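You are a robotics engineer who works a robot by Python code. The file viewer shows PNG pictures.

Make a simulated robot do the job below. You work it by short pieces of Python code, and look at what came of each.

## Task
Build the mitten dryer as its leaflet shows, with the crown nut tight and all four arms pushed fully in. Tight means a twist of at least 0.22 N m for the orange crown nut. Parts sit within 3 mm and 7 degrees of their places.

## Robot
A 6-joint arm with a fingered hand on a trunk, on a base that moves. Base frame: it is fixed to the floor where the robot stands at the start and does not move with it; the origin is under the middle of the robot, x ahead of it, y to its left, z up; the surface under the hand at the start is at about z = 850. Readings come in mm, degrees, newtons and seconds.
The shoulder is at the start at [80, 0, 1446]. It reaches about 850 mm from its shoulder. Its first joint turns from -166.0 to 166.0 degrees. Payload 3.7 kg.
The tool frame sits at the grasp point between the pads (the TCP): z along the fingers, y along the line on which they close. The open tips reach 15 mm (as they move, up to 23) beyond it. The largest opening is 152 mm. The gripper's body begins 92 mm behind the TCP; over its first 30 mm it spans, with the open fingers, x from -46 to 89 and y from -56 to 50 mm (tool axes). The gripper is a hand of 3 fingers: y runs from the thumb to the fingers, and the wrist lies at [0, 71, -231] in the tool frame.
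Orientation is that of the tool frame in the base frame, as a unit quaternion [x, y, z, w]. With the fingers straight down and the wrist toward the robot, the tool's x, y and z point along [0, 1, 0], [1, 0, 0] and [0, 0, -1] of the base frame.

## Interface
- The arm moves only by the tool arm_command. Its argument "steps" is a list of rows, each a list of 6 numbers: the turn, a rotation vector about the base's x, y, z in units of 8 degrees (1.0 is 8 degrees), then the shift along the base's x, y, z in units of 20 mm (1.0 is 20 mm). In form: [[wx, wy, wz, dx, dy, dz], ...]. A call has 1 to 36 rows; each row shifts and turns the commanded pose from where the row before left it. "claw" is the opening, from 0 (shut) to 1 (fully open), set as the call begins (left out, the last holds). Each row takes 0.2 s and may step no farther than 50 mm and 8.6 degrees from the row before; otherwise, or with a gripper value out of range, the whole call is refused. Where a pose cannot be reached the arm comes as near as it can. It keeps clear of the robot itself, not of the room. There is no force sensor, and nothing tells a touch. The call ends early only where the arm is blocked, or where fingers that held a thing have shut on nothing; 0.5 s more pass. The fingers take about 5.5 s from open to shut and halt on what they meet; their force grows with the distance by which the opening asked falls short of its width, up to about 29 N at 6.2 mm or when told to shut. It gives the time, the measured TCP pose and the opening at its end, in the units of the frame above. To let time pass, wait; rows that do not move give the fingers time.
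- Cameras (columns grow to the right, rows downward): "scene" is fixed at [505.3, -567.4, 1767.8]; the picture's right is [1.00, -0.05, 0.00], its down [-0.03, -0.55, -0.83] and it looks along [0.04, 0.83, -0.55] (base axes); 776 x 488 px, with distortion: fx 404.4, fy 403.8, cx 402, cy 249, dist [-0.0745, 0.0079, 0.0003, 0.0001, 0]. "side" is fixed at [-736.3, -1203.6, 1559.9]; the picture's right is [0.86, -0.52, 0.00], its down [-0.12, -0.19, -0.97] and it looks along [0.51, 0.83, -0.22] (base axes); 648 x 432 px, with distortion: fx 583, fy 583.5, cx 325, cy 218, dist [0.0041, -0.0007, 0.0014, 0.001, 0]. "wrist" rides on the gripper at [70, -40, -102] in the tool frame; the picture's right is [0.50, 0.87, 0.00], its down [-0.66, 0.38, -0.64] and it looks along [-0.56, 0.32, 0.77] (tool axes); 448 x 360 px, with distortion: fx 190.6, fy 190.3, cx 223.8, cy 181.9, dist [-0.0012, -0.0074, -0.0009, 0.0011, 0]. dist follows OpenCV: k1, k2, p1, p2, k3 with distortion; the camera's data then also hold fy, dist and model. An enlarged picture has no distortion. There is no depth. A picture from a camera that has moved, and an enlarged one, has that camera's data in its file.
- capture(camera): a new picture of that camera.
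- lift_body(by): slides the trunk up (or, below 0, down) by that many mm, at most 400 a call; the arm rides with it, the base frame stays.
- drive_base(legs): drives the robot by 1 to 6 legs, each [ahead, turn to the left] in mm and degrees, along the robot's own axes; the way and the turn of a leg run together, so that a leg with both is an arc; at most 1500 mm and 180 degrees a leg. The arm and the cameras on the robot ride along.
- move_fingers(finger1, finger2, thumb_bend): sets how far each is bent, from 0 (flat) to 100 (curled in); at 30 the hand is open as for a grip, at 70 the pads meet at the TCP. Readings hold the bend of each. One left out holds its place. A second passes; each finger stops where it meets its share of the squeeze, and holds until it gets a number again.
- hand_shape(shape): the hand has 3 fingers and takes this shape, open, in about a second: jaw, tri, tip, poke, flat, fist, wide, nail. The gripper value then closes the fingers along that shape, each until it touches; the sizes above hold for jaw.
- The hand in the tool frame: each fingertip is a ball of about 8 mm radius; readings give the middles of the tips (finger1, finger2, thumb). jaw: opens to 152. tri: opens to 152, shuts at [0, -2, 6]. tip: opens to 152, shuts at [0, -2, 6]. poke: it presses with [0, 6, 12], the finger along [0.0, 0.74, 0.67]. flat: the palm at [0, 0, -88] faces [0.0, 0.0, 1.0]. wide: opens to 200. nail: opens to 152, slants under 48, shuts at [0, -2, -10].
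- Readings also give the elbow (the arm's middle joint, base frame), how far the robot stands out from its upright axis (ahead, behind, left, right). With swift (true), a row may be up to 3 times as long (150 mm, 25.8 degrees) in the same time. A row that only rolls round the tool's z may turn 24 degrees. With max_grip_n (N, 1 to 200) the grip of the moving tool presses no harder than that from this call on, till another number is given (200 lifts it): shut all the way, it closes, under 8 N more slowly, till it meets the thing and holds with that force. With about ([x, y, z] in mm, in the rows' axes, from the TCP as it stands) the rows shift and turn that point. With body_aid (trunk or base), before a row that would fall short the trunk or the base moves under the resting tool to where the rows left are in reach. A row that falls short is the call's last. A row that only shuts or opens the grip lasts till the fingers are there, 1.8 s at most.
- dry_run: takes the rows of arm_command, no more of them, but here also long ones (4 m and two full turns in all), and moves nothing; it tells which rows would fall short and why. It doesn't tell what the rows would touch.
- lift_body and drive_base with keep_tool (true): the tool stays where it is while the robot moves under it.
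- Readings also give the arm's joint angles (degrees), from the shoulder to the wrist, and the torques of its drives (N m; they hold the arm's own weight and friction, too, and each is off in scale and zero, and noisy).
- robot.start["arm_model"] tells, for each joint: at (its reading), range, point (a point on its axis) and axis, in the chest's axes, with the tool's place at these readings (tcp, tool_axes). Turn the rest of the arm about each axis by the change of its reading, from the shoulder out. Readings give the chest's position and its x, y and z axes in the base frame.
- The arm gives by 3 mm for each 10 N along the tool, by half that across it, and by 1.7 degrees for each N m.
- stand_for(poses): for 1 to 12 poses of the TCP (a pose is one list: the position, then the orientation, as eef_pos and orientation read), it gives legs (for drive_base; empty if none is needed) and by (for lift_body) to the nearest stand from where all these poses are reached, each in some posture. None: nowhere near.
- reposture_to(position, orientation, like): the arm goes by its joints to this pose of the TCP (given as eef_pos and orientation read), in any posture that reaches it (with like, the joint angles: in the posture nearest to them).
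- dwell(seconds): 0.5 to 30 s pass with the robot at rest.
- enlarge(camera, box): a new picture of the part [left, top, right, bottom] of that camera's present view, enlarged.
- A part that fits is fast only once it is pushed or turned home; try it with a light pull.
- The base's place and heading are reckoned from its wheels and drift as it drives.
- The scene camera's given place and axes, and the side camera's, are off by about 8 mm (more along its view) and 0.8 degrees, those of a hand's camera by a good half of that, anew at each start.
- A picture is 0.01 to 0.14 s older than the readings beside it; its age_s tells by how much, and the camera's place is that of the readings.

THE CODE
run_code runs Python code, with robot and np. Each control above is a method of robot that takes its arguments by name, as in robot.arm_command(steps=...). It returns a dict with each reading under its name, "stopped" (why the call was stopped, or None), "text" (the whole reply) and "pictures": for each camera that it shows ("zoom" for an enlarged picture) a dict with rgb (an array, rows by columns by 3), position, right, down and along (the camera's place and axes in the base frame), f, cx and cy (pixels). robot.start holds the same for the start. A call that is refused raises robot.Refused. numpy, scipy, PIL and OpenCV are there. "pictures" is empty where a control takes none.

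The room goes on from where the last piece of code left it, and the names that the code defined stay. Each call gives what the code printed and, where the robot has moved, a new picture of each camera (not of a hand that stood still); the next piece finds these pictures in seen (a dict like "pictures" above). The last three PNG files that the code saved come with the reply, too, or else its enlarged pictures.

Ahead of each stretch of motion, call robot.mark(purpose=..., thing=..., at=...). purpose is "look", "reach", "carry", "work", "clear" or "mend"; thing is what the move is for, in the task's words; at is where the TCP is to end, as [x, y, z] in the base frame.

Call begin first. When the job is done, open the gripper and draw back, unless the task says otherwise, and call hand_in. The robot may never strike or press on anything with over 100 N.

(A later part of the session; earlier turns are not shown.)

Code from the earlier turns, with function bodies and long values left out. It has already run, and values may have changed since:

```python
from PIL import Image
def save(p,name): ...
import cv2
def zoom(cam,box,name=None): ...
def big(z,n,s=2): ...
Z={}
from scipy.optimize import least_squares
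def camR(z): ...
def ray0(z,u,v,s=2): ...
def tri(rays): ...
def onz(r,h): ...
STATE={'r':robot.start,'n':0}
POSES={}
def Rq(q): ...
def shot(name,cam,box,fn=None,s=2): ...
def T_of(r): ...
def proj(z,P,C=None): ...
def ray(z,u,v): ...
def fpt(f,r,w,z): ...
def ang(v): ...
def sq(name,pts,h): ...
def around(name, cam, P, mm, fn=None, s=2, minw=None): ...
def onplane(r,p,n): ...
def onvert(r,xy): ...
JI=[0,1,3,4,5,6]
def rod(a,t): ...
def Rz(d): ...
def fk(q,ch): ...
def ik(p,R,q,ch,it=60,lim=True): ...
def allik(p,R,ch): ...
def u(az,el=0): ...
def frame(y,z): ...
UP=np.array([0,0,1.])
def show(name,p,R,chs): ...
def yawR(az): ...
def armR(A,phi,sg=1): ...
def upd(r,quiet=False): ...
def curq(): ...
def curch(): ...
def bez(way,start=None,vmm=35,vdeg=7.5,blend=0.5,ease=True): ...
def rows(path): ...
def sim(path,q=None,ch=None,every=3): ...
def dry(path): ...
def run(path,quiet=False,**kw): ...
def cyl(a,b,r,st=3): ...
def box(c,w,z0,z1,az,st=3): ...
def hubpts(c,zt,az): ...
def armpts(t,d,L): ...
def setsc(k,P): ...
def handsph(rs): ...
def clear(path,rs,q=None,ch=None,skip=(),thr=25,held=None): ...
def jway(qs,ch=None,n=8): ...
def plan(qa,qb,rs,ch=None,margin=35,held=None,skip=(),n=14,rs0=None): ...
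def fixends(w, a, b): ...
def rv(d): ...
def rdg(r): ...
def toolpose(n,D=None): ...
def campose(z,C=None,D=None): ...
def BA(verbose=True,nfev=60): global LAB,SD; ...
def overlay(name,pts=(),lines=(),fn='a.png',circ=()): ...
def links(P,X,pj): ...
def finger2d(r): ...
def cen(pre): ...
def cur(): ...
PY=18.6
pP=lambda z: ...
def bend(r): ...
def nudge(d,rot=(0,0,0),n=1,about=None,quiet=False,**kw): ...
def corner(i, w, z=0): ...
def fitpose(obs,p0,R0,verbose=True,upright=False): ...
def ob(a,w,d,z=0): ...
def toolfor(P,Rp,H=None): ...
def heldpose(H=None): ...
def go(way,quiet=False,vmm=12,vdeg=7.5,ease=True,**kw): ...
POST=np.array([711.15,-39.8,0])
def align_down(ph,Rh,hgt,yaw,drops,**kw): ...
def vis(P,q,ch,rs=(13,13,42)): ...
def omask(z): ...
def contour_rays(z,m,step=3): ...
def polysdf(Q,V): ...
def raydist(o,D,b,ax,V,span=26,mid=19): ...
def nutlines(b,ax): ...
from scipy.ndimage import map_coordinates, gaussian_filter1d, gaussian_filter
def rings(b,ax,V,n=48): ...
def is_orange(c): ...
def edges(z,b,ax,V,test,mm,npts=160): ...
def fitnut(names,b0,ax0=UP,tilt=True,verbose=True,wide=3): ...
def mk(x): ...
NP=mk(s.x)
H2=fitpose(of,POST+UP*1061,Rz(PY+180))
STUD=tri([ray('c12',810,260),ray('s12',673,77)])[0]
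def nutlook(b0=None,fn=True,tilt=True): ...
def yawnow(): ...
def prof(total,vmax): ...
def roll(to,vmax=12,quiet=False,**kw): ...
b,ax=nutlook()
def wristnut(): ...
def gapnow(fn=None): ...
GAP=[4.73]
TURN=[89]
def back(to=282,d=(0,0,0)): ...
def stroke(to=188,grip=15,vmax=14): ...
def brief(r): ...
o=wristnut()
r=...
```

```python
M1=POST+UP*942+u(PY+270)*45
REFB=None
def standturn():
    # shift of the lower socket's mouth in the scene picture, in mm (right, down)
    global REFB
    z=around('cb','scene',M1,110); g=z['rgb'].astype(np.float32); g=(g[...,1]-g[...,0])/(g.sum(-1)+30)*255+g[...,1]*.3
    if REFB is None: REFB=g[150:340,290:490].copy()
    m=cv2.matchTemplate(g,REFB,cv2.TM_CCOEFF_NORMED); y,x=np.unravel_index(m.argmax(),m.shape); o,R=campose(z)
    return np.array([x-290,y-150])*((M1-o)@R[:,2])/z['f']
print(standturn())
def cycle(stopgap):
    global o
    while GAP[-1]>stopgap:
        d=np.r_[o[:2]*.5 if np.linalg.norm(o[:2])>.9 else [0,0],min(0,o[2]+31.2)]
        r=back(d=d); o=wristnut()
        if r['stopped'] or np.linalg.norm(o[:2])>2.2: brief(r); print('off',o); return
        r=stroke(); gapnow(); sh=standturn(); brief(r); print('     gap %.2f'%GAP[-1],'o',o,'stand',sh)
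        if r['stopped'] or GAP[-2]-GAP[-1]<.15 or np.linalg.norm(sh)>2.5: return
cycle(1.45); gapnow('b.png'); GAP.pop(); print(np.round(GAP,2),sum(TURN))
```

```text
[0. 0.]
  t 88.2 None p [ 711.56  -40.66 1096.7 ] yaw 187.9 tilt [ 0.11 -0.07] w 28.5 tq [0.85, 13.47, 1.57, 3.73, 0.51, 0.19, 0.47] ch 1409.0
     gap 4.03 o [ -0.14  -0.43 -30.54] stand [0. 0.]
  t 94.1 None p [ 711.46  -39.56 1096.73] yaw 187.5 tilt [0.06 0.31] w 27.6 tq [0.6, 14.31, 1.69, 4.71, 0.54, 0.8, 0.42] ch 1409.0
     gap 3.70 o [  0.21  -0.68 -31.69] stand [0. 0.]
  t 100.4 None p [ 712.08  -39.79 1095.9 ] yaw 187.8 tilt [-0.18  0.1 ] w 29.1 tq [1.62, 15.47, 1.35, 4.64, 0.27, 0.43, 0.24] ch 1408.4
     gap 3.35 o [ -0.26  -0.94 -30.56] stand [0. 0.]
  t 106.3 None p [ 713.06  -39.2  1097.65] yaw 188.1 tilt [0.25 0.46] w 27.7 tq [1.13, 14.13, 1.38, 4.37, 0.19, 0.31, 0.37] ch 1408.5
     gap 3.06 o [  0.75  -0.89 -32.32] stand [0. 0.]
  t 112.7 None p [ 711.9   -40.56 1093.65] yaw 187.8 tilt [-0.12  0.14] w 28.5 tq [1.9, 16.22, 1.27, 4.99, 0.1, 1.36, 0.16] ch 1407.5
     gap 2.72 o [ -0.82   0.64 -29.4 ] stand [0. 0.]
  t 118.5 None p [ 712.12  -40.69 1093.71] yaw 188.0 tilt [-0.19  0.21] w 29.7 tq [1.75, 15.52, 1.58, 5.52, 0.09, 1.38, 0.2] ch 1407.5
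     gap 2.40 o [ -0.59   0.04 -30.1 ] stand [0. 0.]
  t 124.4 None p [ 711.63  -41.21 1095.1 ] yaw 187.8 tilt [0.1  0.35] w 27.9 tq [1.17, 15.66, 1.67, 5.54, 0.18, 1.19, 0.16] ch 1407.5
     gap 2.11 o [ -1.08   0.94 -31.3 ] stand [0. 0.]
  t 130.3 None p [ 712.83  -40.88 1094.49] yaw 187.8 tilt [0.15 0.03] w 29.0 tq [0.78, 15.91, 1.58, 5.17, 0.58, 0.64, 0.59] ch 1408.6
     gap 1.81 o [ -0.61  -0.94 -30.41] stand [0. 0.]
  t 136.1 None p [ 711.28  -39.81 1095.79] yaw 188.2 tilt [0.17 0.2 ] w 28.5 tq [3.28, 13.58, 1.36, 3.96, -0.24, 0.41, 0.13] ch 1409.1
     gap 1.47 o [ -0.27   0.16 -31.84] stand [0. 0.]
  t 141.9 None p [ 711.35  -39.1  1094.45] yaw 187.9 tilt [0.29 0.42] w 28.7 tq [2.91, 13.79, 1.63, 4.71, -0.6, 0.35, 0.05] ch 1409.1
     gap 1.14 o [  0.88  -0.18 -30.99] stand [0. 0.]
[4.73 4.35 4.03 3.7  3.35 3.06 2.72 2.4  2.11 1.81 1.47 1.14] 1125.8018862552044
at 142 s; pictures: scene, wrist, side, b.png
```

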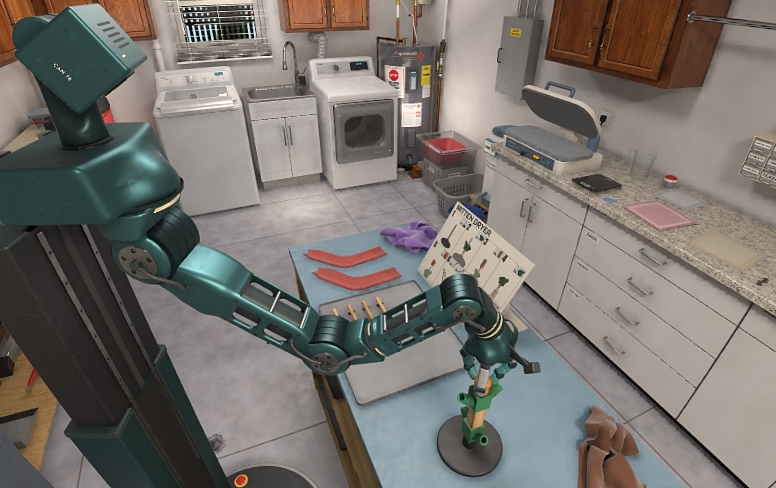

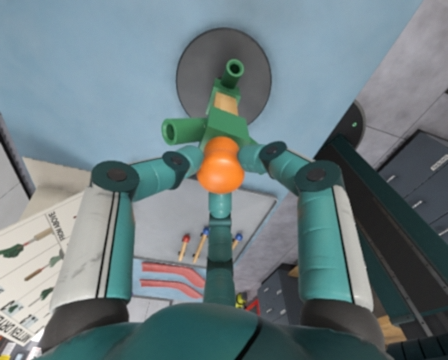

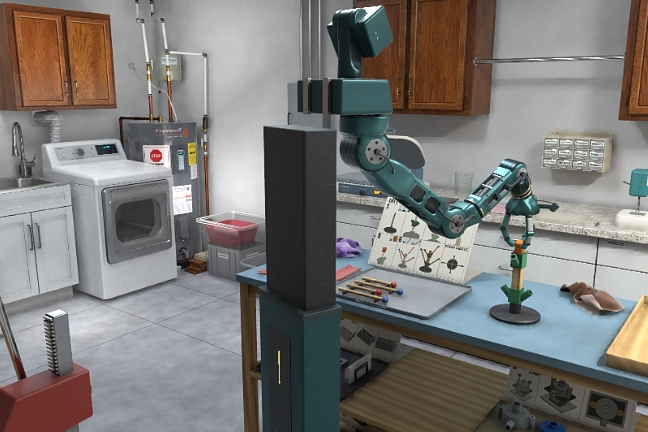

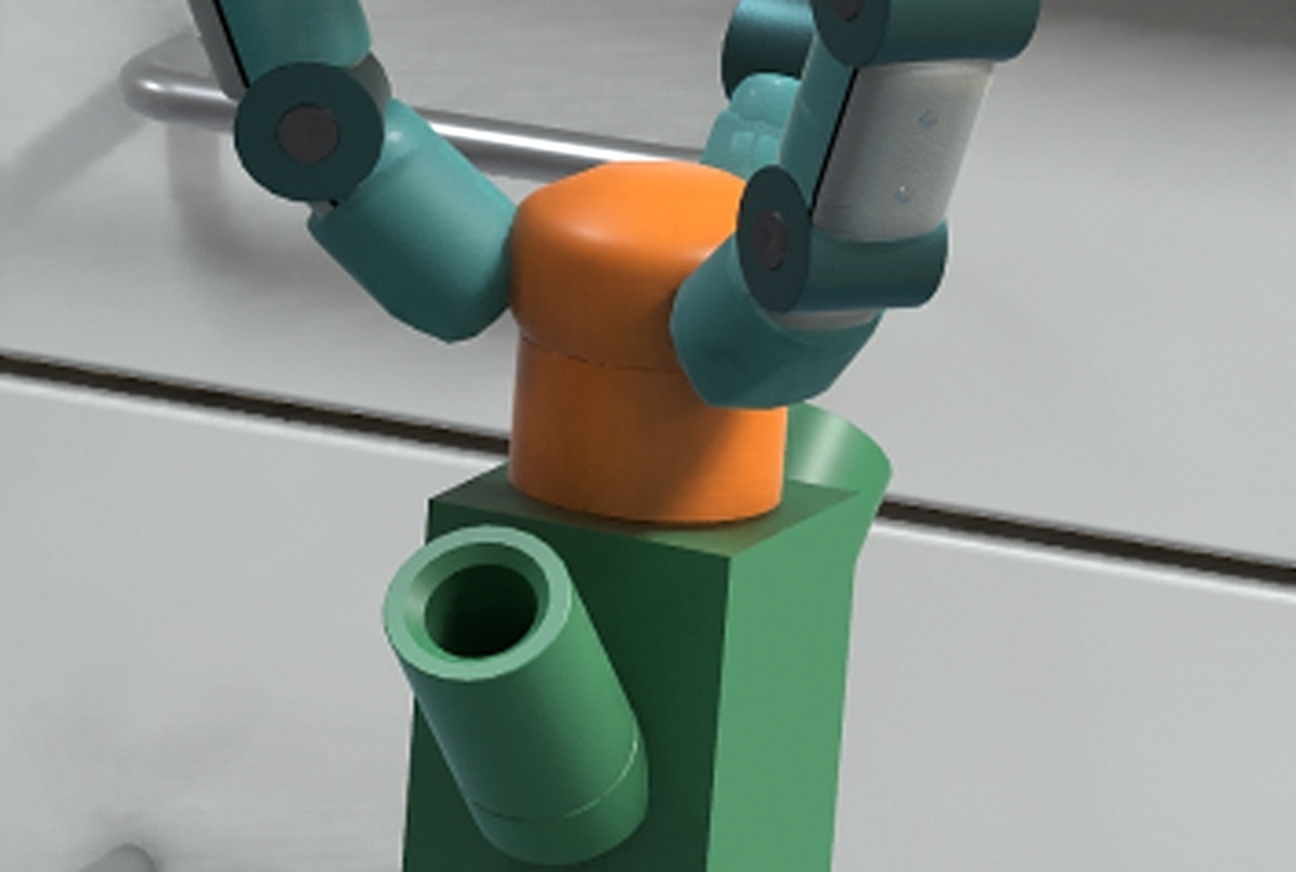

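```python
cycle(1.0)
def fine(grip=18,maxn=4):
    global o
    for k in range(maxn):
        d=np.r_[o[:2]*.5 if np.linalg.norm(o[:2])>.9 else [0,0],min(0,o[2]+31.2)]
        r=back(d=d); o=wristnut(); brief(r); print('  open o',o)
        if r['stopped'] or np.linalg.norm(o[:2])>2.2: return
        for i,to in enumerate((251,220,188)):
            if i==0: r=stroke(to,grip)
            else: y0=yawnow(); r=roll(to,14,True); TURN.append(y0-yawnow())
            gapnow(); sh=standturn(); brief(r); print('     gap %.3f'%GAP[-1],'stand',sh,'turned',sum(TURN),r['fingertips'])
            if r['stopped'] or GAP[-2]-GAP[-1]<.02 or np.linalg.norm(sh)>1.5: return
if GAP[-2]-GAP[-1]>.2: fine()
gapnow('b.png'); GAP.pop();
```

```text
t 147.8 None p [ 712.4   -39.08 1094.07] yaw 187.5 tilt [0.22 0.43] w 29.8 tq [2.93, 13.99, 1.62, 4.56, -0.52, 0.88, 0.01] ch 1408.6
     gap 0.89 o [  0.26  -0.05 -31.31] stand [0. 0.]
  t 150.5 None p [ 710.88  -39.5  1094.52] yaw 282.2 tilt [-0.04  0.03] w 42.1 tq [1.32, 15.75, 1.93, 3.78, 0.66, -0.15, 0.29] ch 1408.6
  open o [ -0.16   0.38 -31.37]
  t 152.8 None p [ 710.75  -39.44 1094.55] yaw 251.0 tilt [-0.06  0.23] w 27.8 tq [2.04, 14.67, 1.55, 3.0, 0.24, 0.09, 0.27] ch 1408.6
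     gap 0.585 stand [0. 0.] turned 1251.6824388395853 [[19.0, 10.8, 6.6], [-19.8, 10.7, 6.6], [0.3, -22.3, 6.1]]
  t 154.1 None p [ 710.98  -40.09 1095.6 ] yaw 219.9 tilt [0.02 0.21] w 27.9 tq [2.22, 13.52, 1.55, 4.18, -0.04, 0.0, 0.41] ch 1410.1
     gap 0.534 stand [0. 0.] turned 1282.7854431768142 [[19.0, 10.8, 6.6], [-17.9, 10.6, 5.3], [0.3, -22.3, 6.1]]
  t 155.4 None p [ 711.08  -40.2  1095.58] yaw 188.2 tilt [0.26 0.22] w 27.9 tq [1.87, 12.95, 1.61, 3.55, -0.1, 0.0, 0.28] ch 1410.1
     gap 0.543 stand [0. 0.] turned 1314.5207321302296 [[19.0, 10.8, 6.6], [-17.9, 10.6, 5.3], [0.3, -22.3, 6.1]]
at 155 s; pictures: scene, wrist, side, b.png
```

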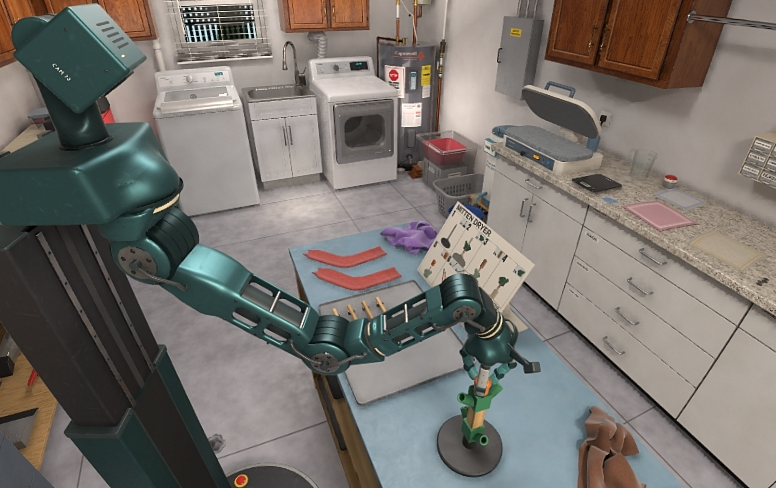

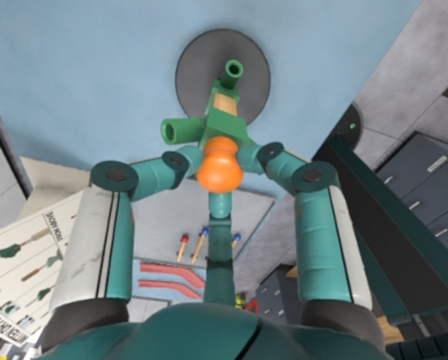

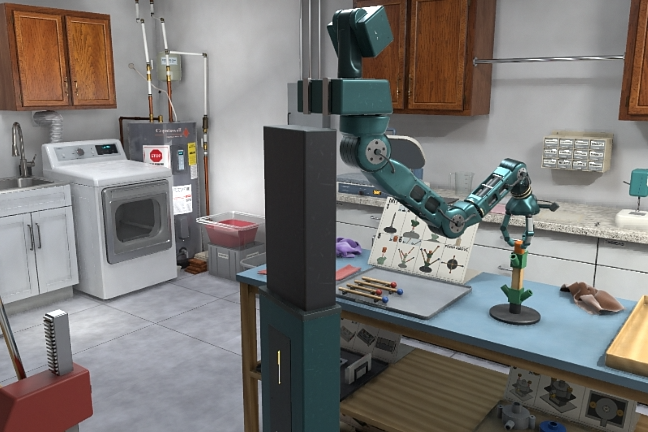

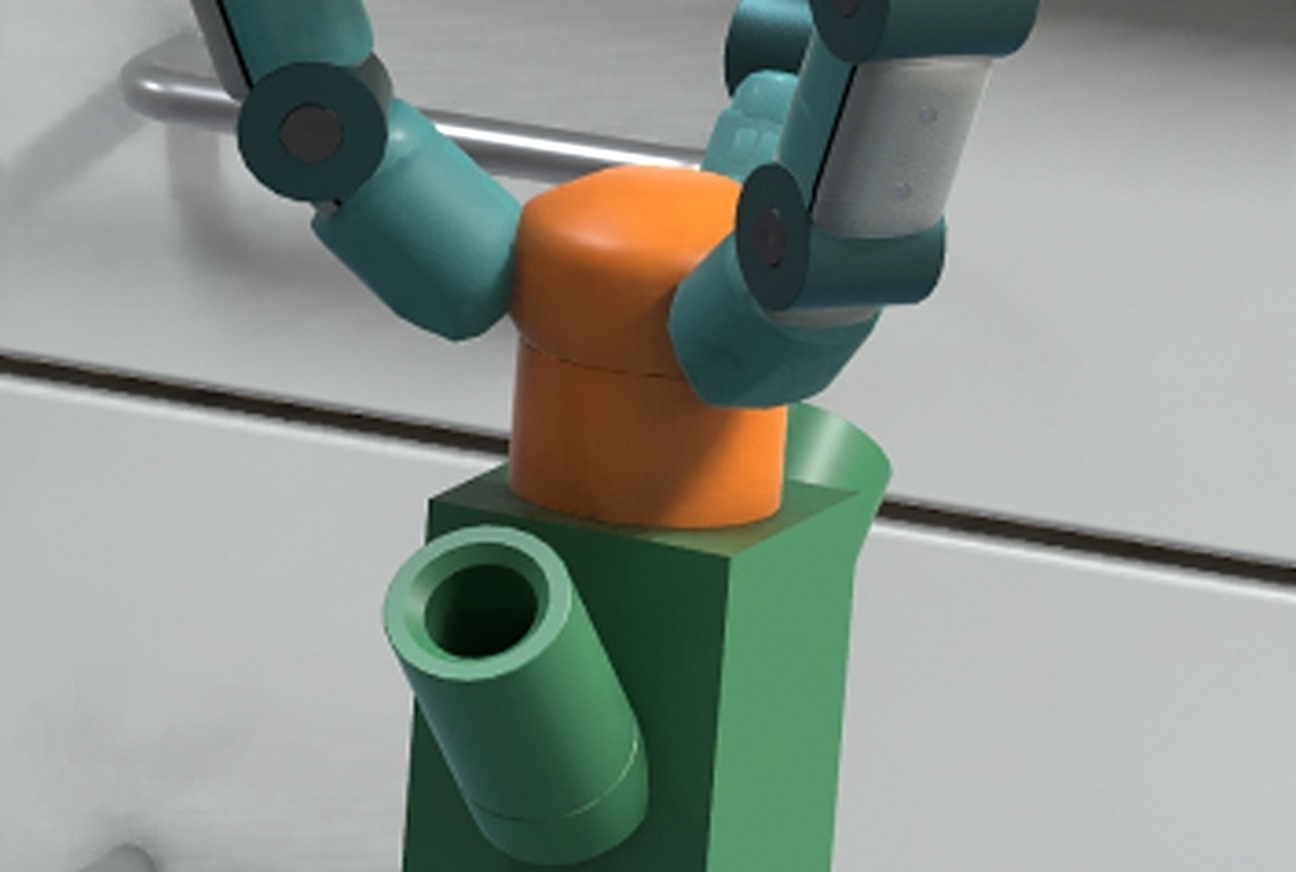

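```python
def nuth():
    vs=[]
    for w in(150,146,154):
        z=around('sh','side',POST+UP*1068,w); a=z['rgb'].astype(float); g=a[...,0]-a[...,1]; hs=[]
        for t in np.linspace(-45,45,61):
            P=np.r_[STUD[:2],1061.3]+u(218+t)*15; uv=(proj(z,P)+.5)/2-.5; x=int(round(uv[0])); y=int(round(uv[1])); c=g[y-7:y+8,x]; hi=c[:3].mean(); lo=c[-3:].mean()
            e=y-7-.5+((c-lo)/(hi-lo)).sum(); o_,R_=campose(z); hs.append(1061.3-(e-uv[1])*((P-o_)@R_[:,2])/z['f']/.97)
        vs.append(np.mean(hs))
    return np.array(vs)
NH=[nuth().mean()]; print(nuth(),nuth())
def tang(r): return np.array([np.array(t)@fpt(f,0,1,0) for f,t in zip(('f1','f2','th'),r['fingertips'])])
WI=[]
def fine(grip=18,maxn=2,tos=(251,220,188)):
    global o
    for k in range(maxn):
        d=np.r_[o[:2]*.5 if np.linalg.norm(o[:2])>.9 else [0,0],min(0,o[2]+31.2)]
        r=back(d=d); o=wristnut(); brief(r); print('  open o',o,'h %.3f'%nuth().mean()); WI.append(Z['wn'])
        if r['stopped'] or np.linalg.norm(o[:2])>2.2: return
        for i,to in enumerate(tos):
            if i==0: r=stroke(to,grip)
            else: y0=yawnow(); r=roll(to,14,True); TURN.append(y0-yawnow())
            NH.append(nuth().mean()); sh=standturn(); brief(r); wristnut(); WI.append(Z['wn']); print('     h %.3f'%NH[-1],'= %.0f deg'%((NH[-2]-NH[-1])*288),'stand',sh,'turned %.0f'%sum(TURN),tang(r))
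            if r['stopped'] or NH[-2]-NH[-1]<.055 or np.linalg.norm(sh)>1.: return
fine()
gapnow('b.png');
```

```text
[1061.12 1061.23 1061.23] [1061.12 1061.23 1061.23]
  t 158.0 None p [ 710.66  -39.27 1095.93] yaw 282.3 tilt [ 0.08 -0.14] w 44.3 tq [1.93, 16.1, 1.52, 3.74, 0.55, 0.1, 0.32] ch 1410.1
  open o [  0.29  -0.48 -32.73] h 1061.369
  t 160.2 None p [ 711.09  -38.64 1094.79] yaw 250.6 tilt [-0.08  0.04] w 29.4 tq [2.98, 14.04, 1.47, 3.83, -0.02, -0.09, 0.4] ch 1410.1
     h 1061.331 = -40 deg stand [0. 0.] turned 1346 [-0.64  0.52 -0.5 ]
at 160 s; pictures: scene, wrist, side, b.png
```

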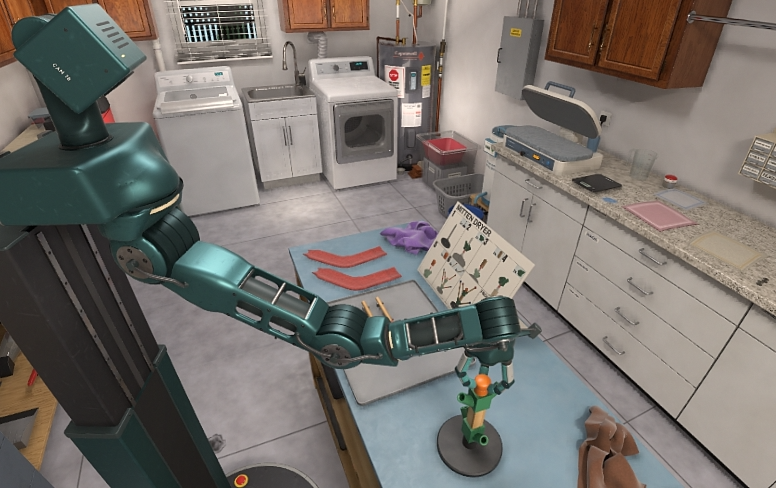

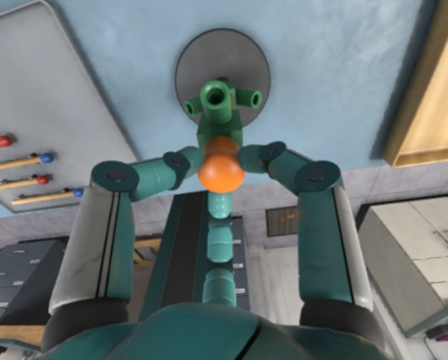

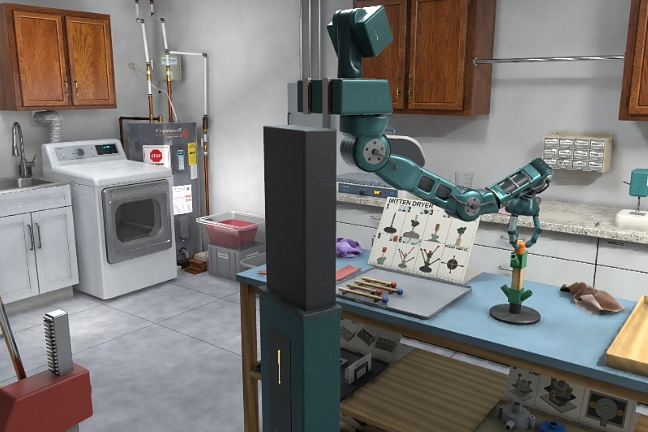

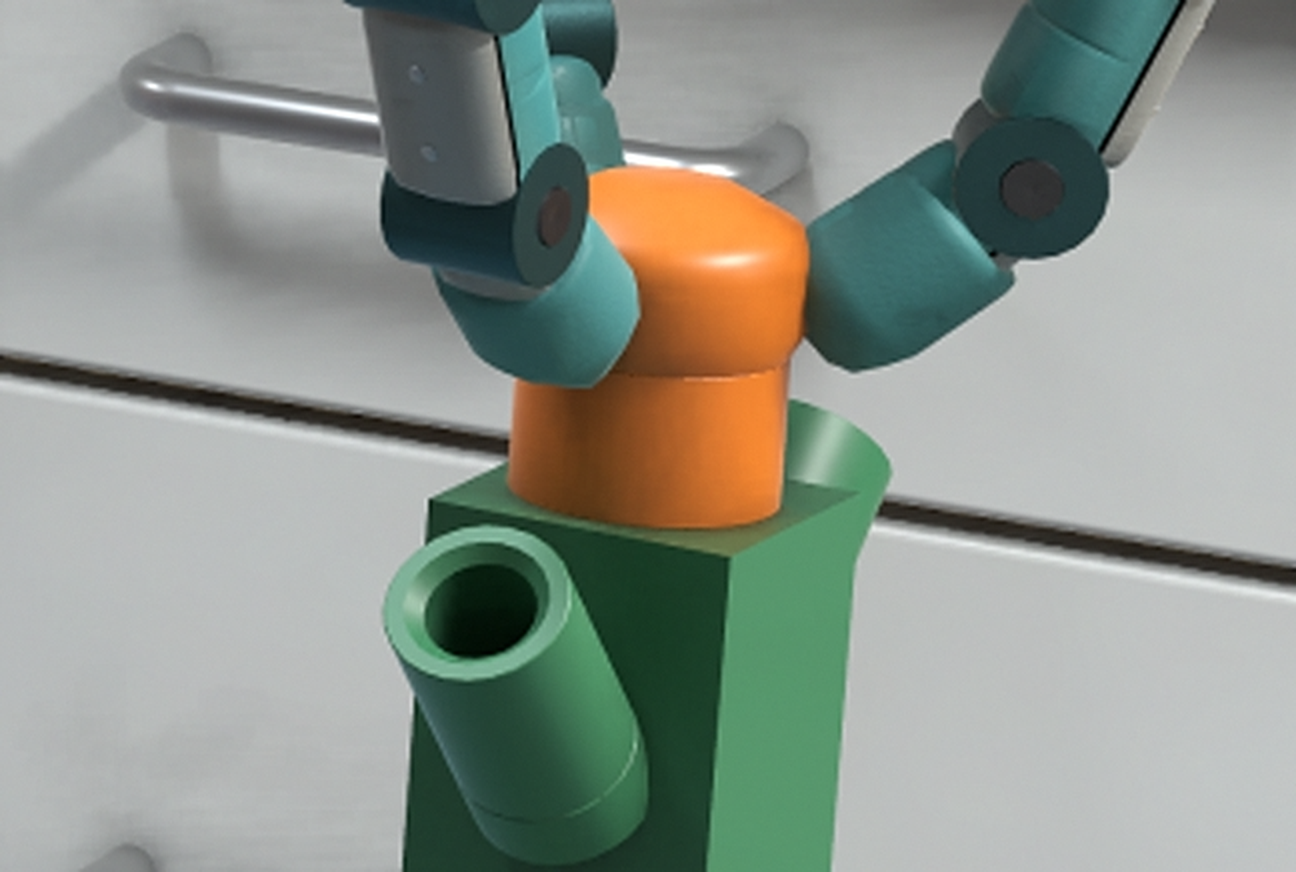

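```python
print(np.round(GAP[-6:],3))
def unwrap(z,zb=1061.1,az=np.arange(0,360,.5)):
    V=NP[1:]; s=np.r_[0,np.cumsum(np.linalg.norm(np.diff(V,axis=0),axis=1))]; t=np.arange(.5,s[-1]-4,.2); rr=np.interp(t,s,V[:,0]); hh=np.interp(t,s,V[:,1])
    c=np.r_[711.1,-39.8,zb]
    if z['cam']=='wrist': Z['_t']=z; c=fitnut(['_t'],c,tilt=False,verbose=False)[0]
    E=np.array([u(a) for a in az]); P=c+E[None]*rr[:,None,None]+UP*hh[:,None,None]; N=E[None]*np.gradient(hh)[:,None,None]-UP*np.gradient(rr)[:,None,None]; N/=np.linalg.norm(N,axis=-1)[...,None]
    uv=(proj(z,P)+.5)/z['s']-.5; o_,_=campose(z); D=o_-P; v=(N*D).sum(-1)/np.linalg.norm(D,axis=-1)>.25
    I=np.stack([map_coordinates(z['rgb'][...,j].astype(float),[uv[...,1],uv[...,0]],order=1) for j in range(3)],-1); v&=is_orange(I.reshape(-1,3)).reshape(v.shape); v=cv2.erode(v.astype(np.uint8),np.ones((7,7),np.uint8))>0
    L=np.log(I[...,0]+I[...,1]+5); f=lambda sg:gaussian_filter(L*v,sg)/(gaussian_filter(v*1.,sg)+1e-6)
    return np.where(v,f(1.5)-f((1.5,14)),np.nan)[::-1]
def showun(L,fn='a.png'): Image.fromarray(np.vstack([np.where(np.isnan(x),40,np.clip(128+np.nan_to_num(x)*4000,0,255)) for x in L]).astype(np.uint8)).save(fn)
showun([unwrap(z) for z in WI+[Z['cn'],Z['sn']]])
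```

```text
[1.14 0.89 0.58 0.53 0.54 0.28]
at 160 s; pictures: a.png
```

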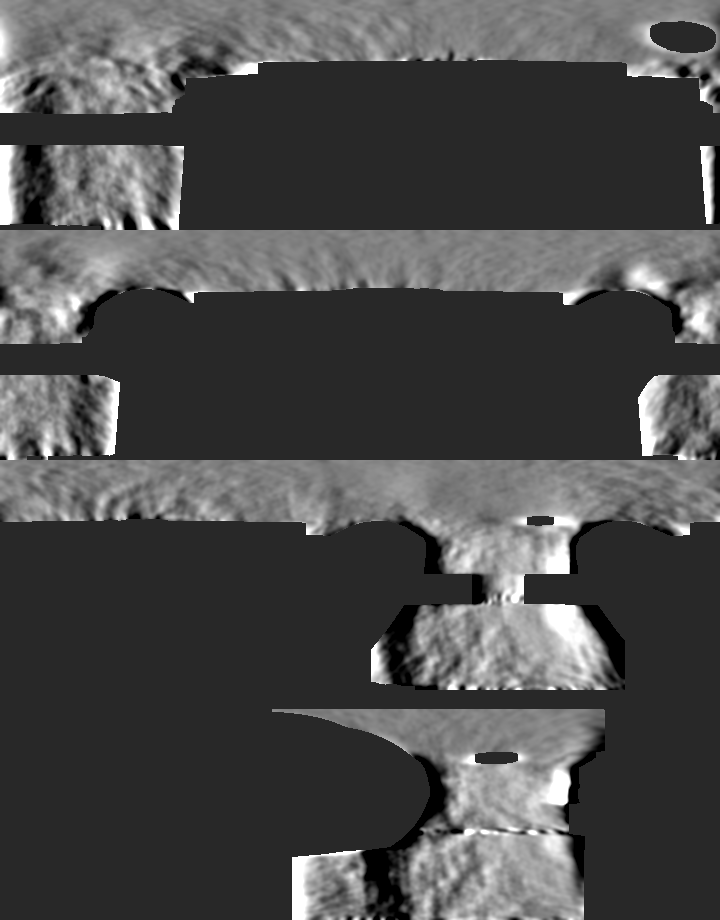

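```python
def regs(r):
    q=np.array(r['joint angles'])[JI]; p,R,J,A=fk(q,(*r['chest position'],0)); g=-UP
    pts=[(1,J[2]),(2,J[3]),(3,J[4]),(4,J[5]),(5,p+R@[0,0,-120]),(5,p+R@[50,0,-120]),(5,p+R@[0,50,-120]),(5,p)]
    Y=np.array([[-(A[i]@np.cross(P-J[i],g))/1000*(i<=k) for k,P in pts] for i in range(6)])
    return Y,np.hstack([np.cross(A,p+R@[0,0,6]-J)/1000,A])
free=[POSES[n] for n in POSES if (n<=10 or n in(13,14,17,20,21,23,24,28,29,30,32,33,34) or (n>36 and POSES[n]['width']>40))]
YY=np.array([regs(r)[0] for r in free]); TT=np.array([r['joint torques'] for r in free])[:,JI]; sg=np.array([.25,.35,.25,.08,.08,.04])
s=least_squares(lambda x:np.r_[(((YY@x[:8])*(1+x[8:14])+x[14:]-TT)/sg).ravel(),x[8:14]/.05,x[:8]/30],np.zeros(20)); GX=s.x; rs_=(YY@GX[:8])*(1+GX[8:14])+GX[14:]-TT; print(GX,rs_.std(0)); sg=rs_.std(0)
def wrench(r,pm=(8,8,8,.1,.1,1)):
    Y,JT=regs(r); t=(np.array(r['joint torques'])[JI]-GX[14:])/(1+GX[8:14])-Y@GX[:8]; A=np.vstack([JT/sg[:,None],np.diag(1/np.array(pm))])
    w=np.linalg.lstsq(A,np.r_[t/sg,np.zeros(6)],rcond=None)[0]; return w,np.sqrt(np.diag(np.linalg.inv(A.T@A)))
for n in range(34,STATE['n']+1):
    if POSES[n]['width']<40: print(n,round(ang(T_of(POSES[n])[1][:,1])%360),*wrench(POSES[n]))
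def step(to):
    y0=yawnow(); r=roll(to,12,True); TURN.append(y0-yawnow()); gapnow('b.png'); sh=standturn(); brief(r); wristnut(); WI.append(Z['wn'])
    print('     gap %.3f'%GAP[-1],'h %.3f'%nuth().mean(),'stand',sh,'turned %.1f (asked %.1f) %.0f'%(TURN[-1],y0-to,sum(TURN)),tang(r),'wrench',wrench(r)[0]); return r,sh
r,sh=step(220)
```

```text
[32.6  -4.22  2.02  3.62  3.66  0.6   1.11  0.98 -0.    0.   -0.01 -0.04  0.05 -0.    1.79  0.32  1.35  0.09  0.11  0.29] [0.32 0.34 0.27 0.08 0.08 0.04]
34 278 [-0.07  0.46 -0.06  0.01 -0.01  0.05] [0.51 0.4  0.53 0.08 0.1  0.06]
35 278 [-0.16  0.92 -3.39 -0.02 -0.01 -0.02] [0.51 0.4  0.53 0.08 0.1  0.06]
36 189 [-0.06  0.14 -2.86  0.03  0.03  0.  ] [0.59 0.39 0.61 0.09 0.1  0.06]
38 188 [ 0.82 -0.38  0.38 -0.06 -0.01  0.08] [0.59 0.38 0.61 0.09 0.1  0.06]
40 188 [-1.7   1.72 -0.56 -0.    0.02 -0.01] [0.59 0.39 0.61 0.09 0.1  0.06]
42 188 [ 0.27  1.8   0.42 -0.03 -0.02  0.  ] [0.59 0.38 0.61 0.09 0.1  0.06]
44 188 [-1.62  0.18  2.66 -0.    0.03  0.09] [0.59 0.38 0.61 0.09 0.1  0.06]
46 188 [-1.77  0.73  0.82 -0.08  0.01 -0.07] [0.59 0.39 0.61 0.09 0.1  0.06]
48 188 [ 2.18 -0.55  2.02 -0.02  0.01  0.03] [0.59 0.38 0.61 0.09 0.1  0.06]
50 188 [ 2.03 -0.34  1.72 -0.04 -0.04 -0.02] [0.59 0.38 0.61 0.09 0.1  0.06]
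52 188 [ 1.2   0.16  2.35 -0.09 -0.03  0.07] [0.59 0.39 0.61 0.09 0.1  0.06]
54 188 [-1.26  2.05  3.67 -0.    0.01 -0.13] [0.59 0.39 0.61 0.09 0.1  0.06]
56 188 [-1.07 -2.09 -0.64  0.05 -0.   -0.01] [0.59 0.39 0.61 0.09 0.1  0.06]
58 188 [-1.9  -2.55  0.69 -0.11 -0.02 -0.1 ] [0.59 0.39 0.61 0.09 0.1  0.06]
60 188 [ 0.63 -2.54 -0.52 -0.08 -0.02 -0.06] [0.59 0.39 0.61 0.09 0.1  0.06]
62 251 [-0.49 -0.83 -1.83 -0.04  0.05  0.06] [0.52 0.4  0.55 0.09 0.1  0.06]
63 220 [-2.48 -1.04 -0.39 -0.09 -0.01 -0.14] [0.55 0.39 0.58 0.09 0.1  0.06]
64 188 [-2.41 -0.43 -1.09 -0.07  0.02 -0.08] [0.59 0.39 0.61 0.09 0.1  0.06]
66 251 [-1.74 -2.05 -1.27 -0.03 -0.01 -0.06] [0.52 0.4  0.55 0.09 0.1  0.06]
  t 161.4 None p [ 711.37  -38.08 1093.78] yaw 219.7 tilt [-0.01 -0.04] w 29.6 tq [2.93, 13.68, 1.55, 3.97, -0.22, 0.04, 0.26] ch 1408.5
     gap 0.239 h 1061.144 stand [0. 0.] turned 30.9 (asked 30.6) 1377 [-0.64 -0.7  -0.5 ] wrench [-2.07 -2.2  -0.64 -0.06  0.   -0.07]
at 161 s; pictures: scene, wrist, side, b.png
```

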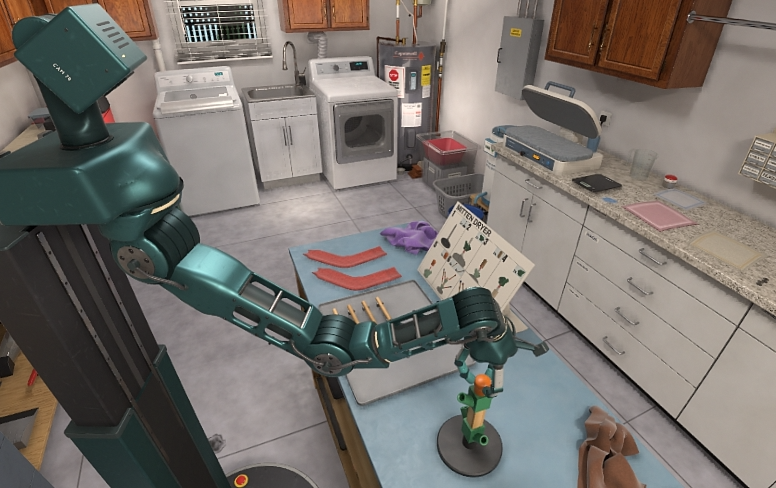

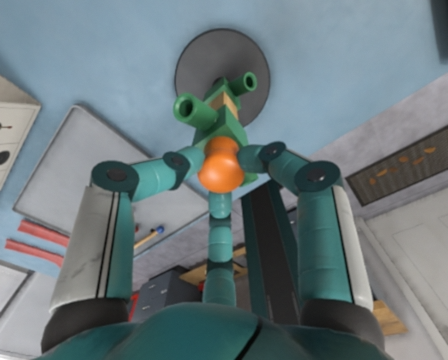

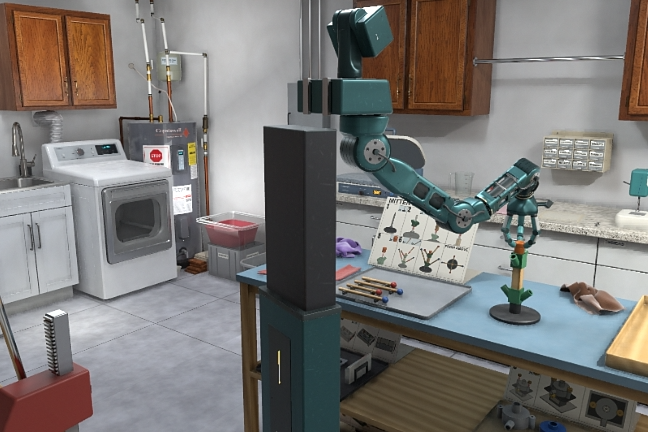

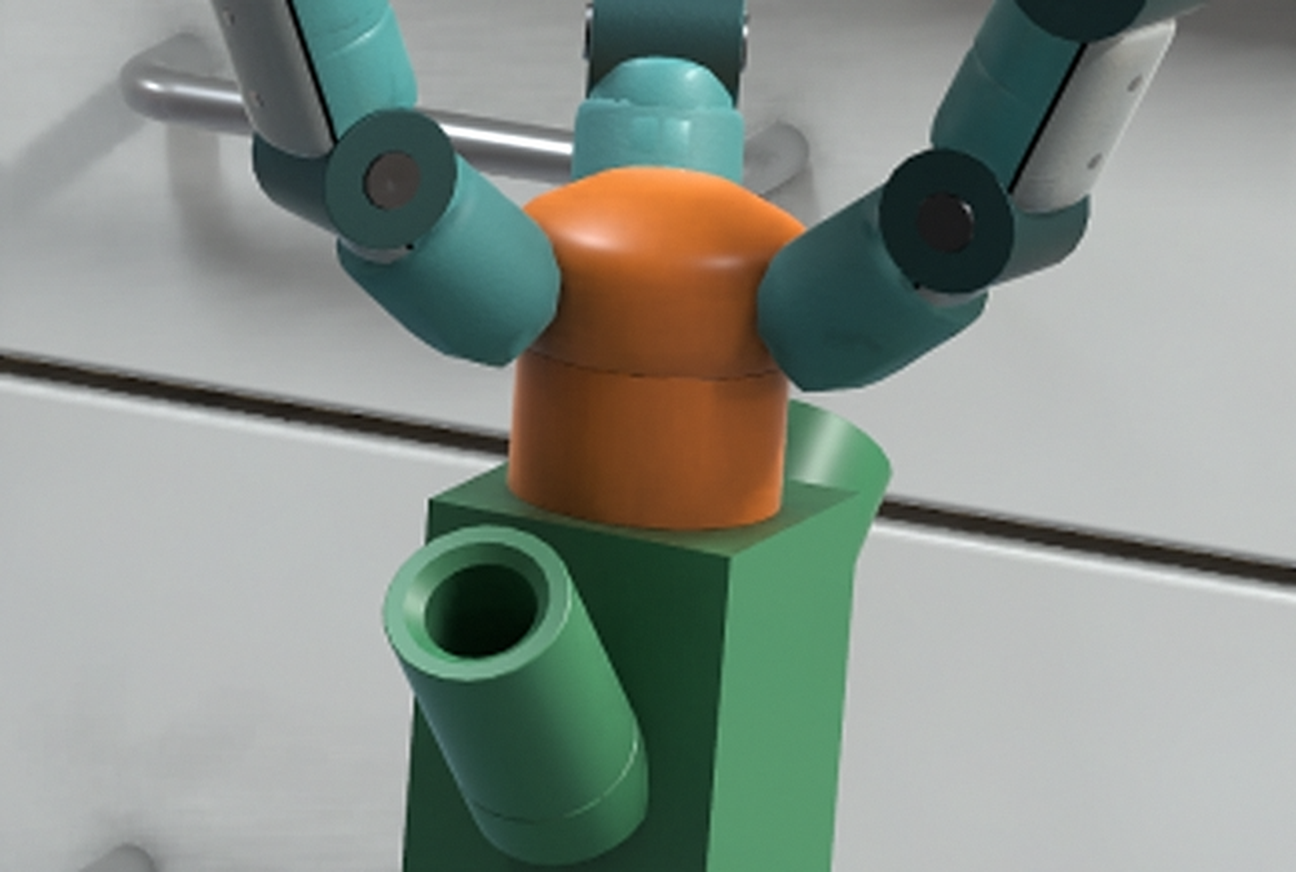

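```python
def hard(r,sh): return r['stopped'] or wrench(r)[0][5]<-.19 or np.linalg.norm(sh)>.5
r,sh=step(188)
if not hard(r,sh):
    o=wristnut(); r=back(d=[0,-.6,min(0,o[2]+31.2)]); o=wristnut(); brief(r); print('open o',o); WI.append(Z['wn'])
    r=stroke(256,18); sh=standturn(); gapnow('b.png'); brief(r); wristnut(); WI.append(Z['wn']); print('     gap %.3f'%GAP[-1],sh,sum(TURN),tang(r),wrench(r)[0])
    for to in(234,212,190):
        if hard(r,sh): break
        r,sh=step(to)
```

```text
t 162.6 None p [ 711.83  -39.86 1094.01] yaw 188.2 tilt [-0.06  0.05] w 29.6 tq [3.2, 12.72, 1.14, 3.73, -0.02, 0.19, 0.2] ch 1409.0
     gap 0.113 h 1061.089 stand [0. 0.] turned 31.6 (asked 31.7) 1409 [-0.64 -0.7  -0.5 ] wrench [-1.72 -1.48 -1.57  0.11 -0.02  0.04]
  t 165.3 None p [ 710.86  -41.28 1093.15] yaw 282.5 tilt [0.   0.13] w 44.2 tq [1.88, 16.34, 1.7, 4.13, 0.65, 0.06, 0.32] ch 1408.4
open o [ -0.11   1.23 -31.19]
  t 167.4 None p [ 710.89  -40.64 1092.96] yaw 255.7 tilt [-0.24 -0.08] w 27.4 tq [1.87, 15.57, 1.41, 4.21, 0.52, 0.34, 0.23] ch 1408.4
     gap 0.050 [0. 0.] 1435.4429837178209 [ 0.26  0.01 -0.4 ] [ 0.23 -0.28  0.   -0.01 -0.    0.02]
  t 168.5 None p [ 710.71  -40.83 1092.9 ] yaw 234.1 tilt [-0.27  0.22] w 27.5 tq [1.84, 14.71, 1.69, 4.62, 0.5, 0.57, 0.17] ch 1408.4
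     gap -0.053 h 1061.055 stand [-0.15  0.15] turned 21.6 (asked 21.7) 1457 [ 0.26  0.01 -0.4 ] wrench [ 0.4  -0.19 -0.13 -0.   -0.03  0.06]
  t 170.3 None p [ 711.26  -41.06 1092.7 ] yaw 212.0 tilt [-0.26  0.21] w 27.4 tq [2.9, 16.45, 1.58, 5.08, -0.02, 0.94, 0.08] ch 1408.2
     gap -0.121 h 1060.910 stand [-0.31  0.15] turned 22.1 (asked 22.1) 1479 [ 0.22 -0.27 -0.4 ] wrench [ 0.68 -2.1   2.73 -0.02  0.01 -0.03]
  t 171.4 None p [ 711.33  -40.51 1093.3 ] yaw 190.1 tilt [0.07 0.01] w 27.3 tq [2.58, 16.91, 1.55, 5.8, -0.44, 1.47, 0.12] ch 1408.2
     gap -0.109 h 1060.875 stand [-0.46  0.15] turned 21.9 (asked 22.0) 1501 [ 0.22 -0.27 -0.4 ] wrench [ 1.85 -2.05  3.73 -0.11 -0.01 -0.19]
at 171 s; pictures: scene, wrist, side, b.png
```

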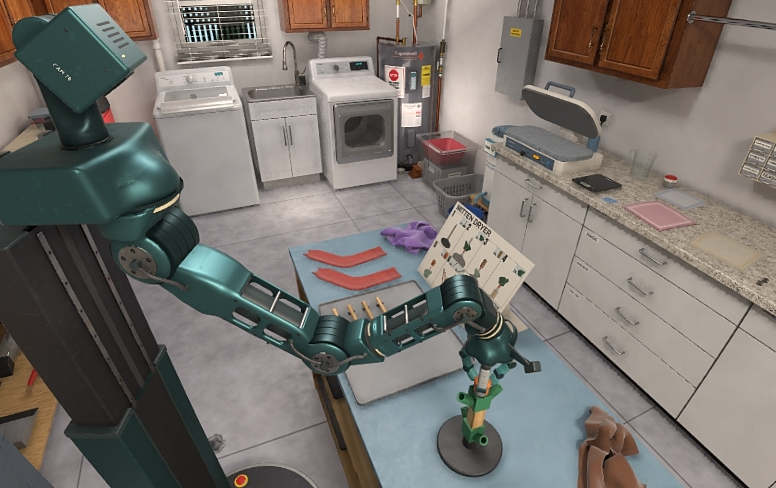

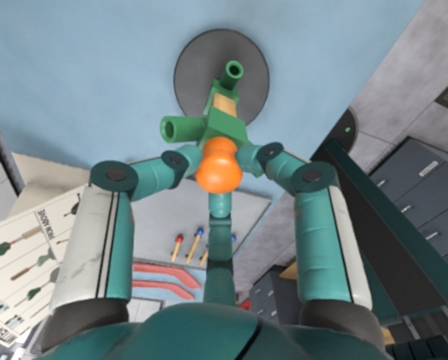

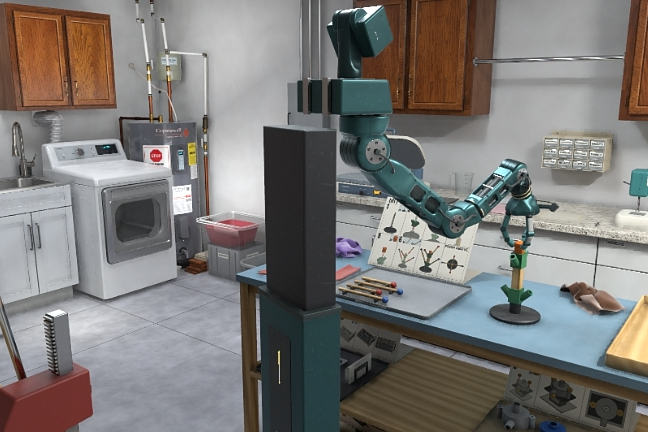

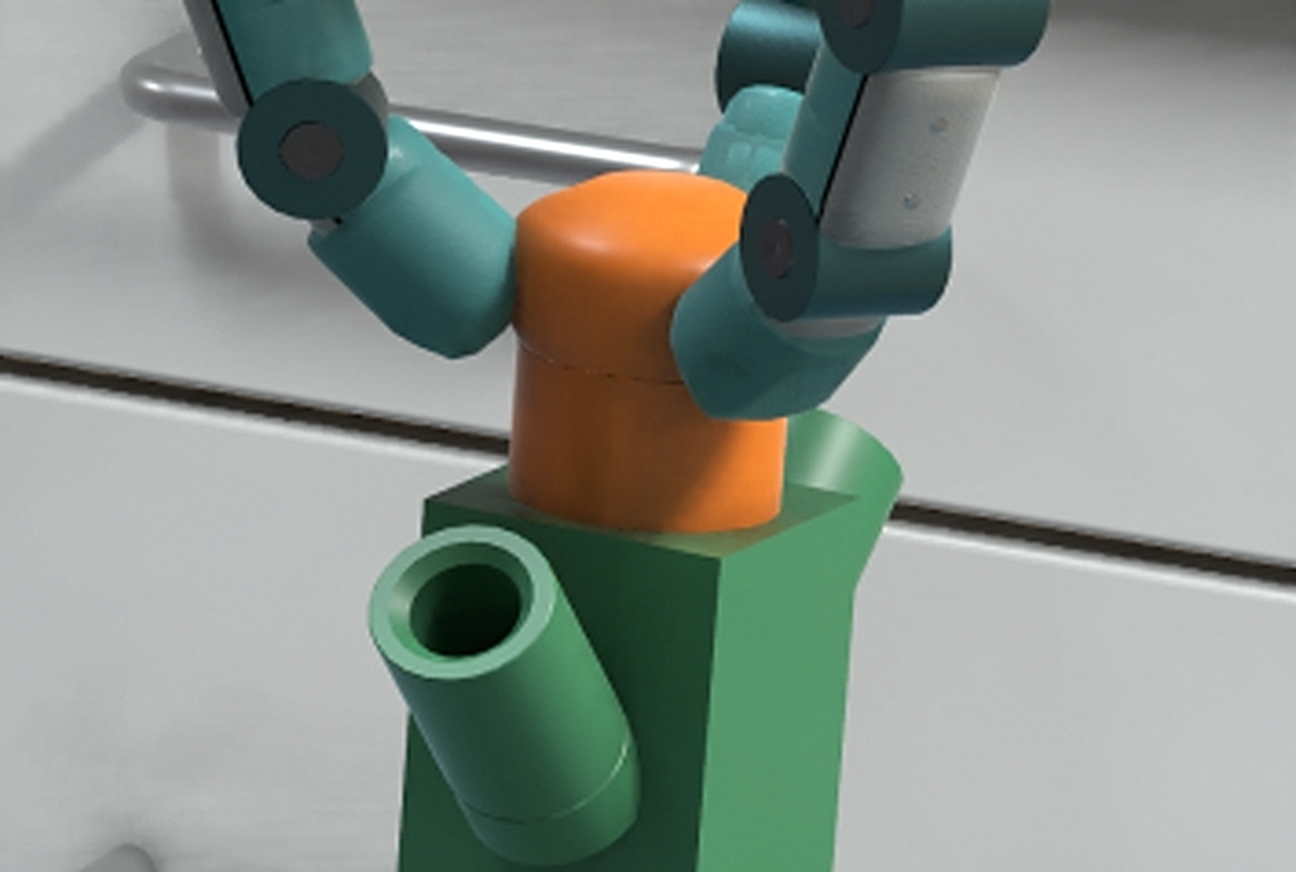

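```python
o=wristnut(); r=back(to=275,d=[0,0,0]); o=wristnut(); brief(r); print('open o',o,standturn()); WI.append(Z['wn'])
r=stroke(257,26,10); sh=standturn(); gapnow('b.png'); brief(r); wristnut(); WI.append(Z['wn']); print('     gap %.3f'%GAP[-1],sh,sum(TURN),tang(r),wrench(r)[0])
def hard(r,sh): return r['stopped'] or wrench(r)[0][5]<-.36 or np.linalg.norm(sh)>2
for to in(241,225):
    if hard(r,sh): break
    r,sh=step(to)
```

```text
t 174.9 None p [ 710.6   -40.56 1092.85] yaw 275.1 tilt [-0.08 -0.18] w 43.7 tq [1.62, 15.99, 1.54, 3.64, 0.55, 0.16, 0.2] ch 1407.7
open o [  0.24   0.22 -31.2 ] [-0.31  0.15]
  t 177.0 None p [ 711.48  -40.05 1092.68] yaw 257.4 tilt [-0.03  0.09] w 28.8 tq [2.8, 15.67, 1.74, 3.94, 0.19, 0.36, 0.36] ch 1408.2
     gap -0.166 [-0.46  0.15] 1518.8774804772086 [-0.46  0.26  0.1 ] [ 0.02 -1.56 -0.13 -0.    0.01 -0.15]
  t 178.0 None p [ 711.56  -40.1  1093.43] yaw 241.1 tilt [0.17 0.31] w 28.8 tq [3.61, 16.03, 1.65, 4.83, -0.02, 0.35, 0.58] ch 1409.1
     gap -0.231 h 1060.901 stand [-0.46  0.31] turned 16.2 (asked 16.4) 1535 [-0.46  0.26  0.1 ] wrench [-1.61 -2.44  2.54 -0.01 -0.01 -0.38]
at 178 s; pictures: scene, wrist, side, b.png
```

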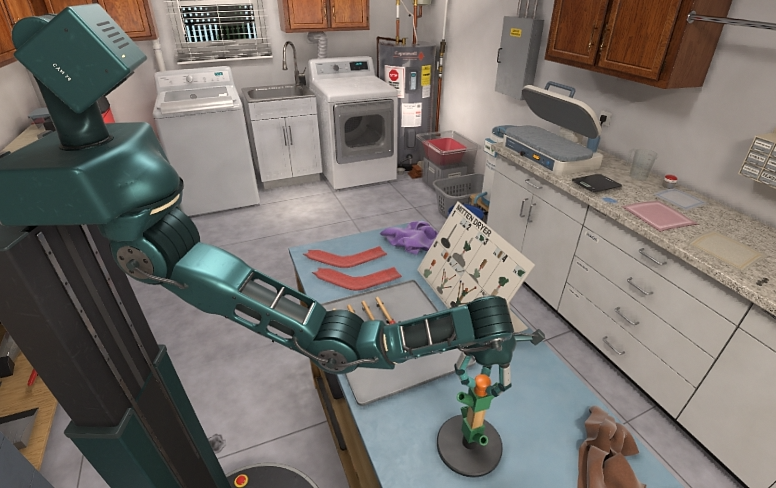

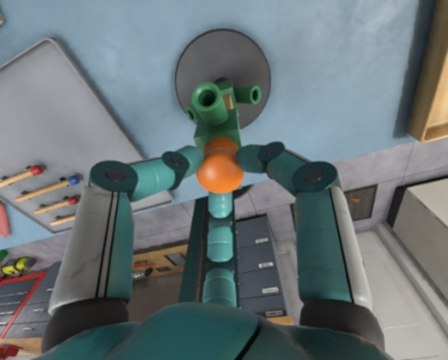

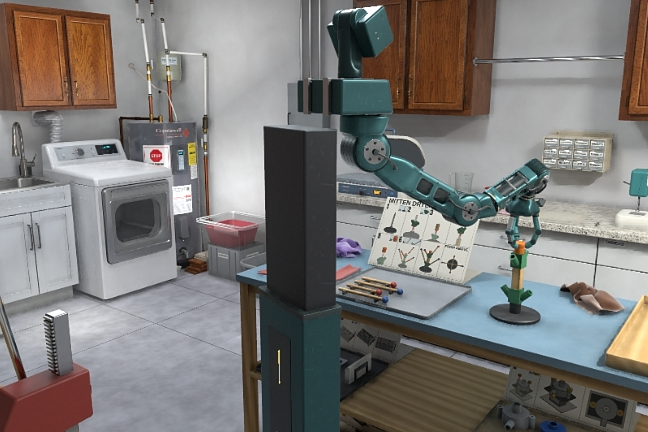

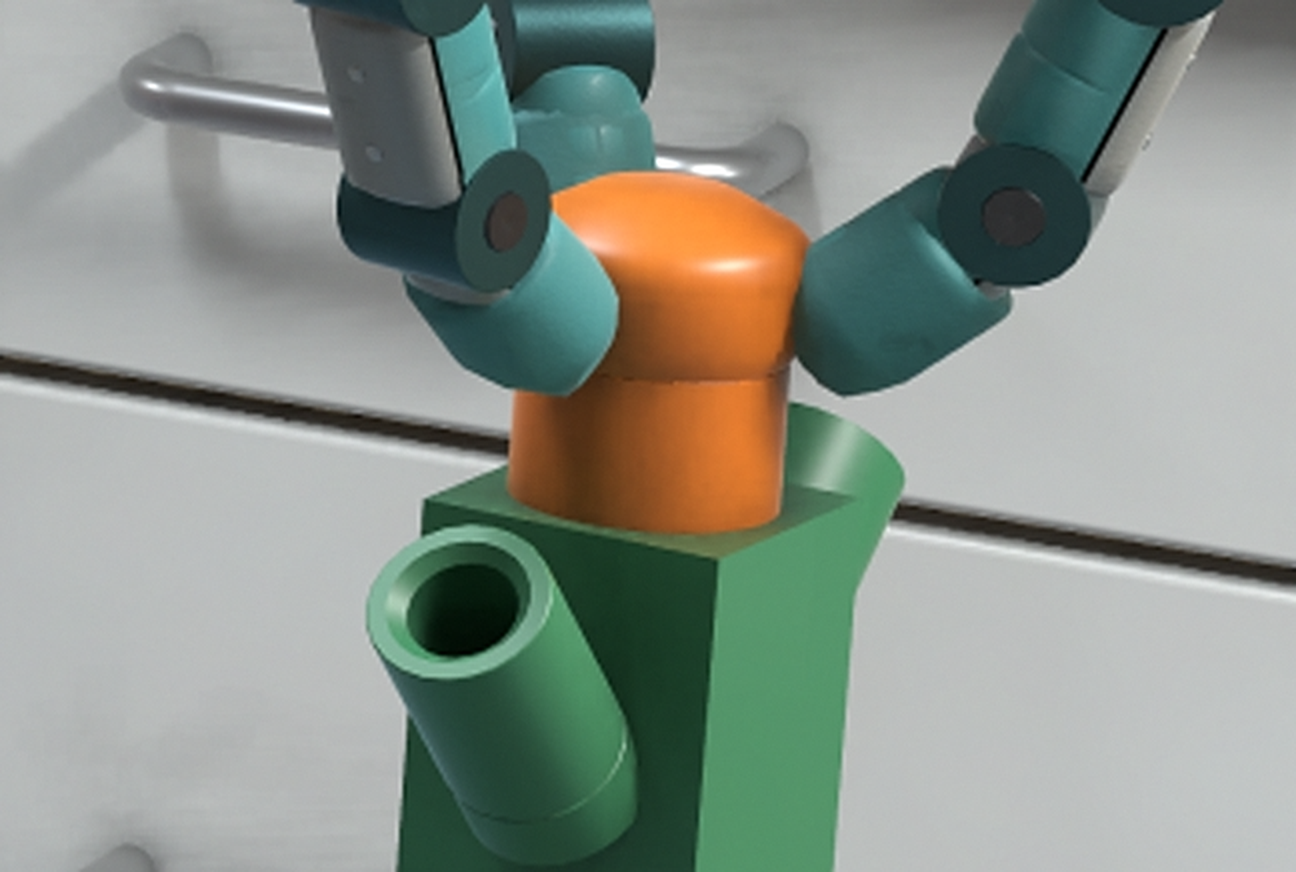

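```python
of=ob('sn',36,{1:(424,498),4:(719,559),3:(855,497)})
def hubyaw(of,c,y0):
    s=least_squares(lambda x:np.concatenate([proj(Z[a],c+[x[1],x[2],x[3]]+Rz(x[0])@m)-[u_,v] for m,a,u_,v in of]+[x[1:]*3]),[y0,0,0,0]); return s.x
print(hubyaw(of,H2[0],PY+180))
q=onplane(ray('sn',459,602),H2[0]+u(PY+176)*44.8,u(PY+176)); print(q-H2[0],ang(q-H2[0])%360)
```

```text
[194.95  -0.33   0.4   -0.25]
[-43.52 -10.66  -3.43] 193.7572973293561
at 178 s; pictures: none, as the robot has not moved
```

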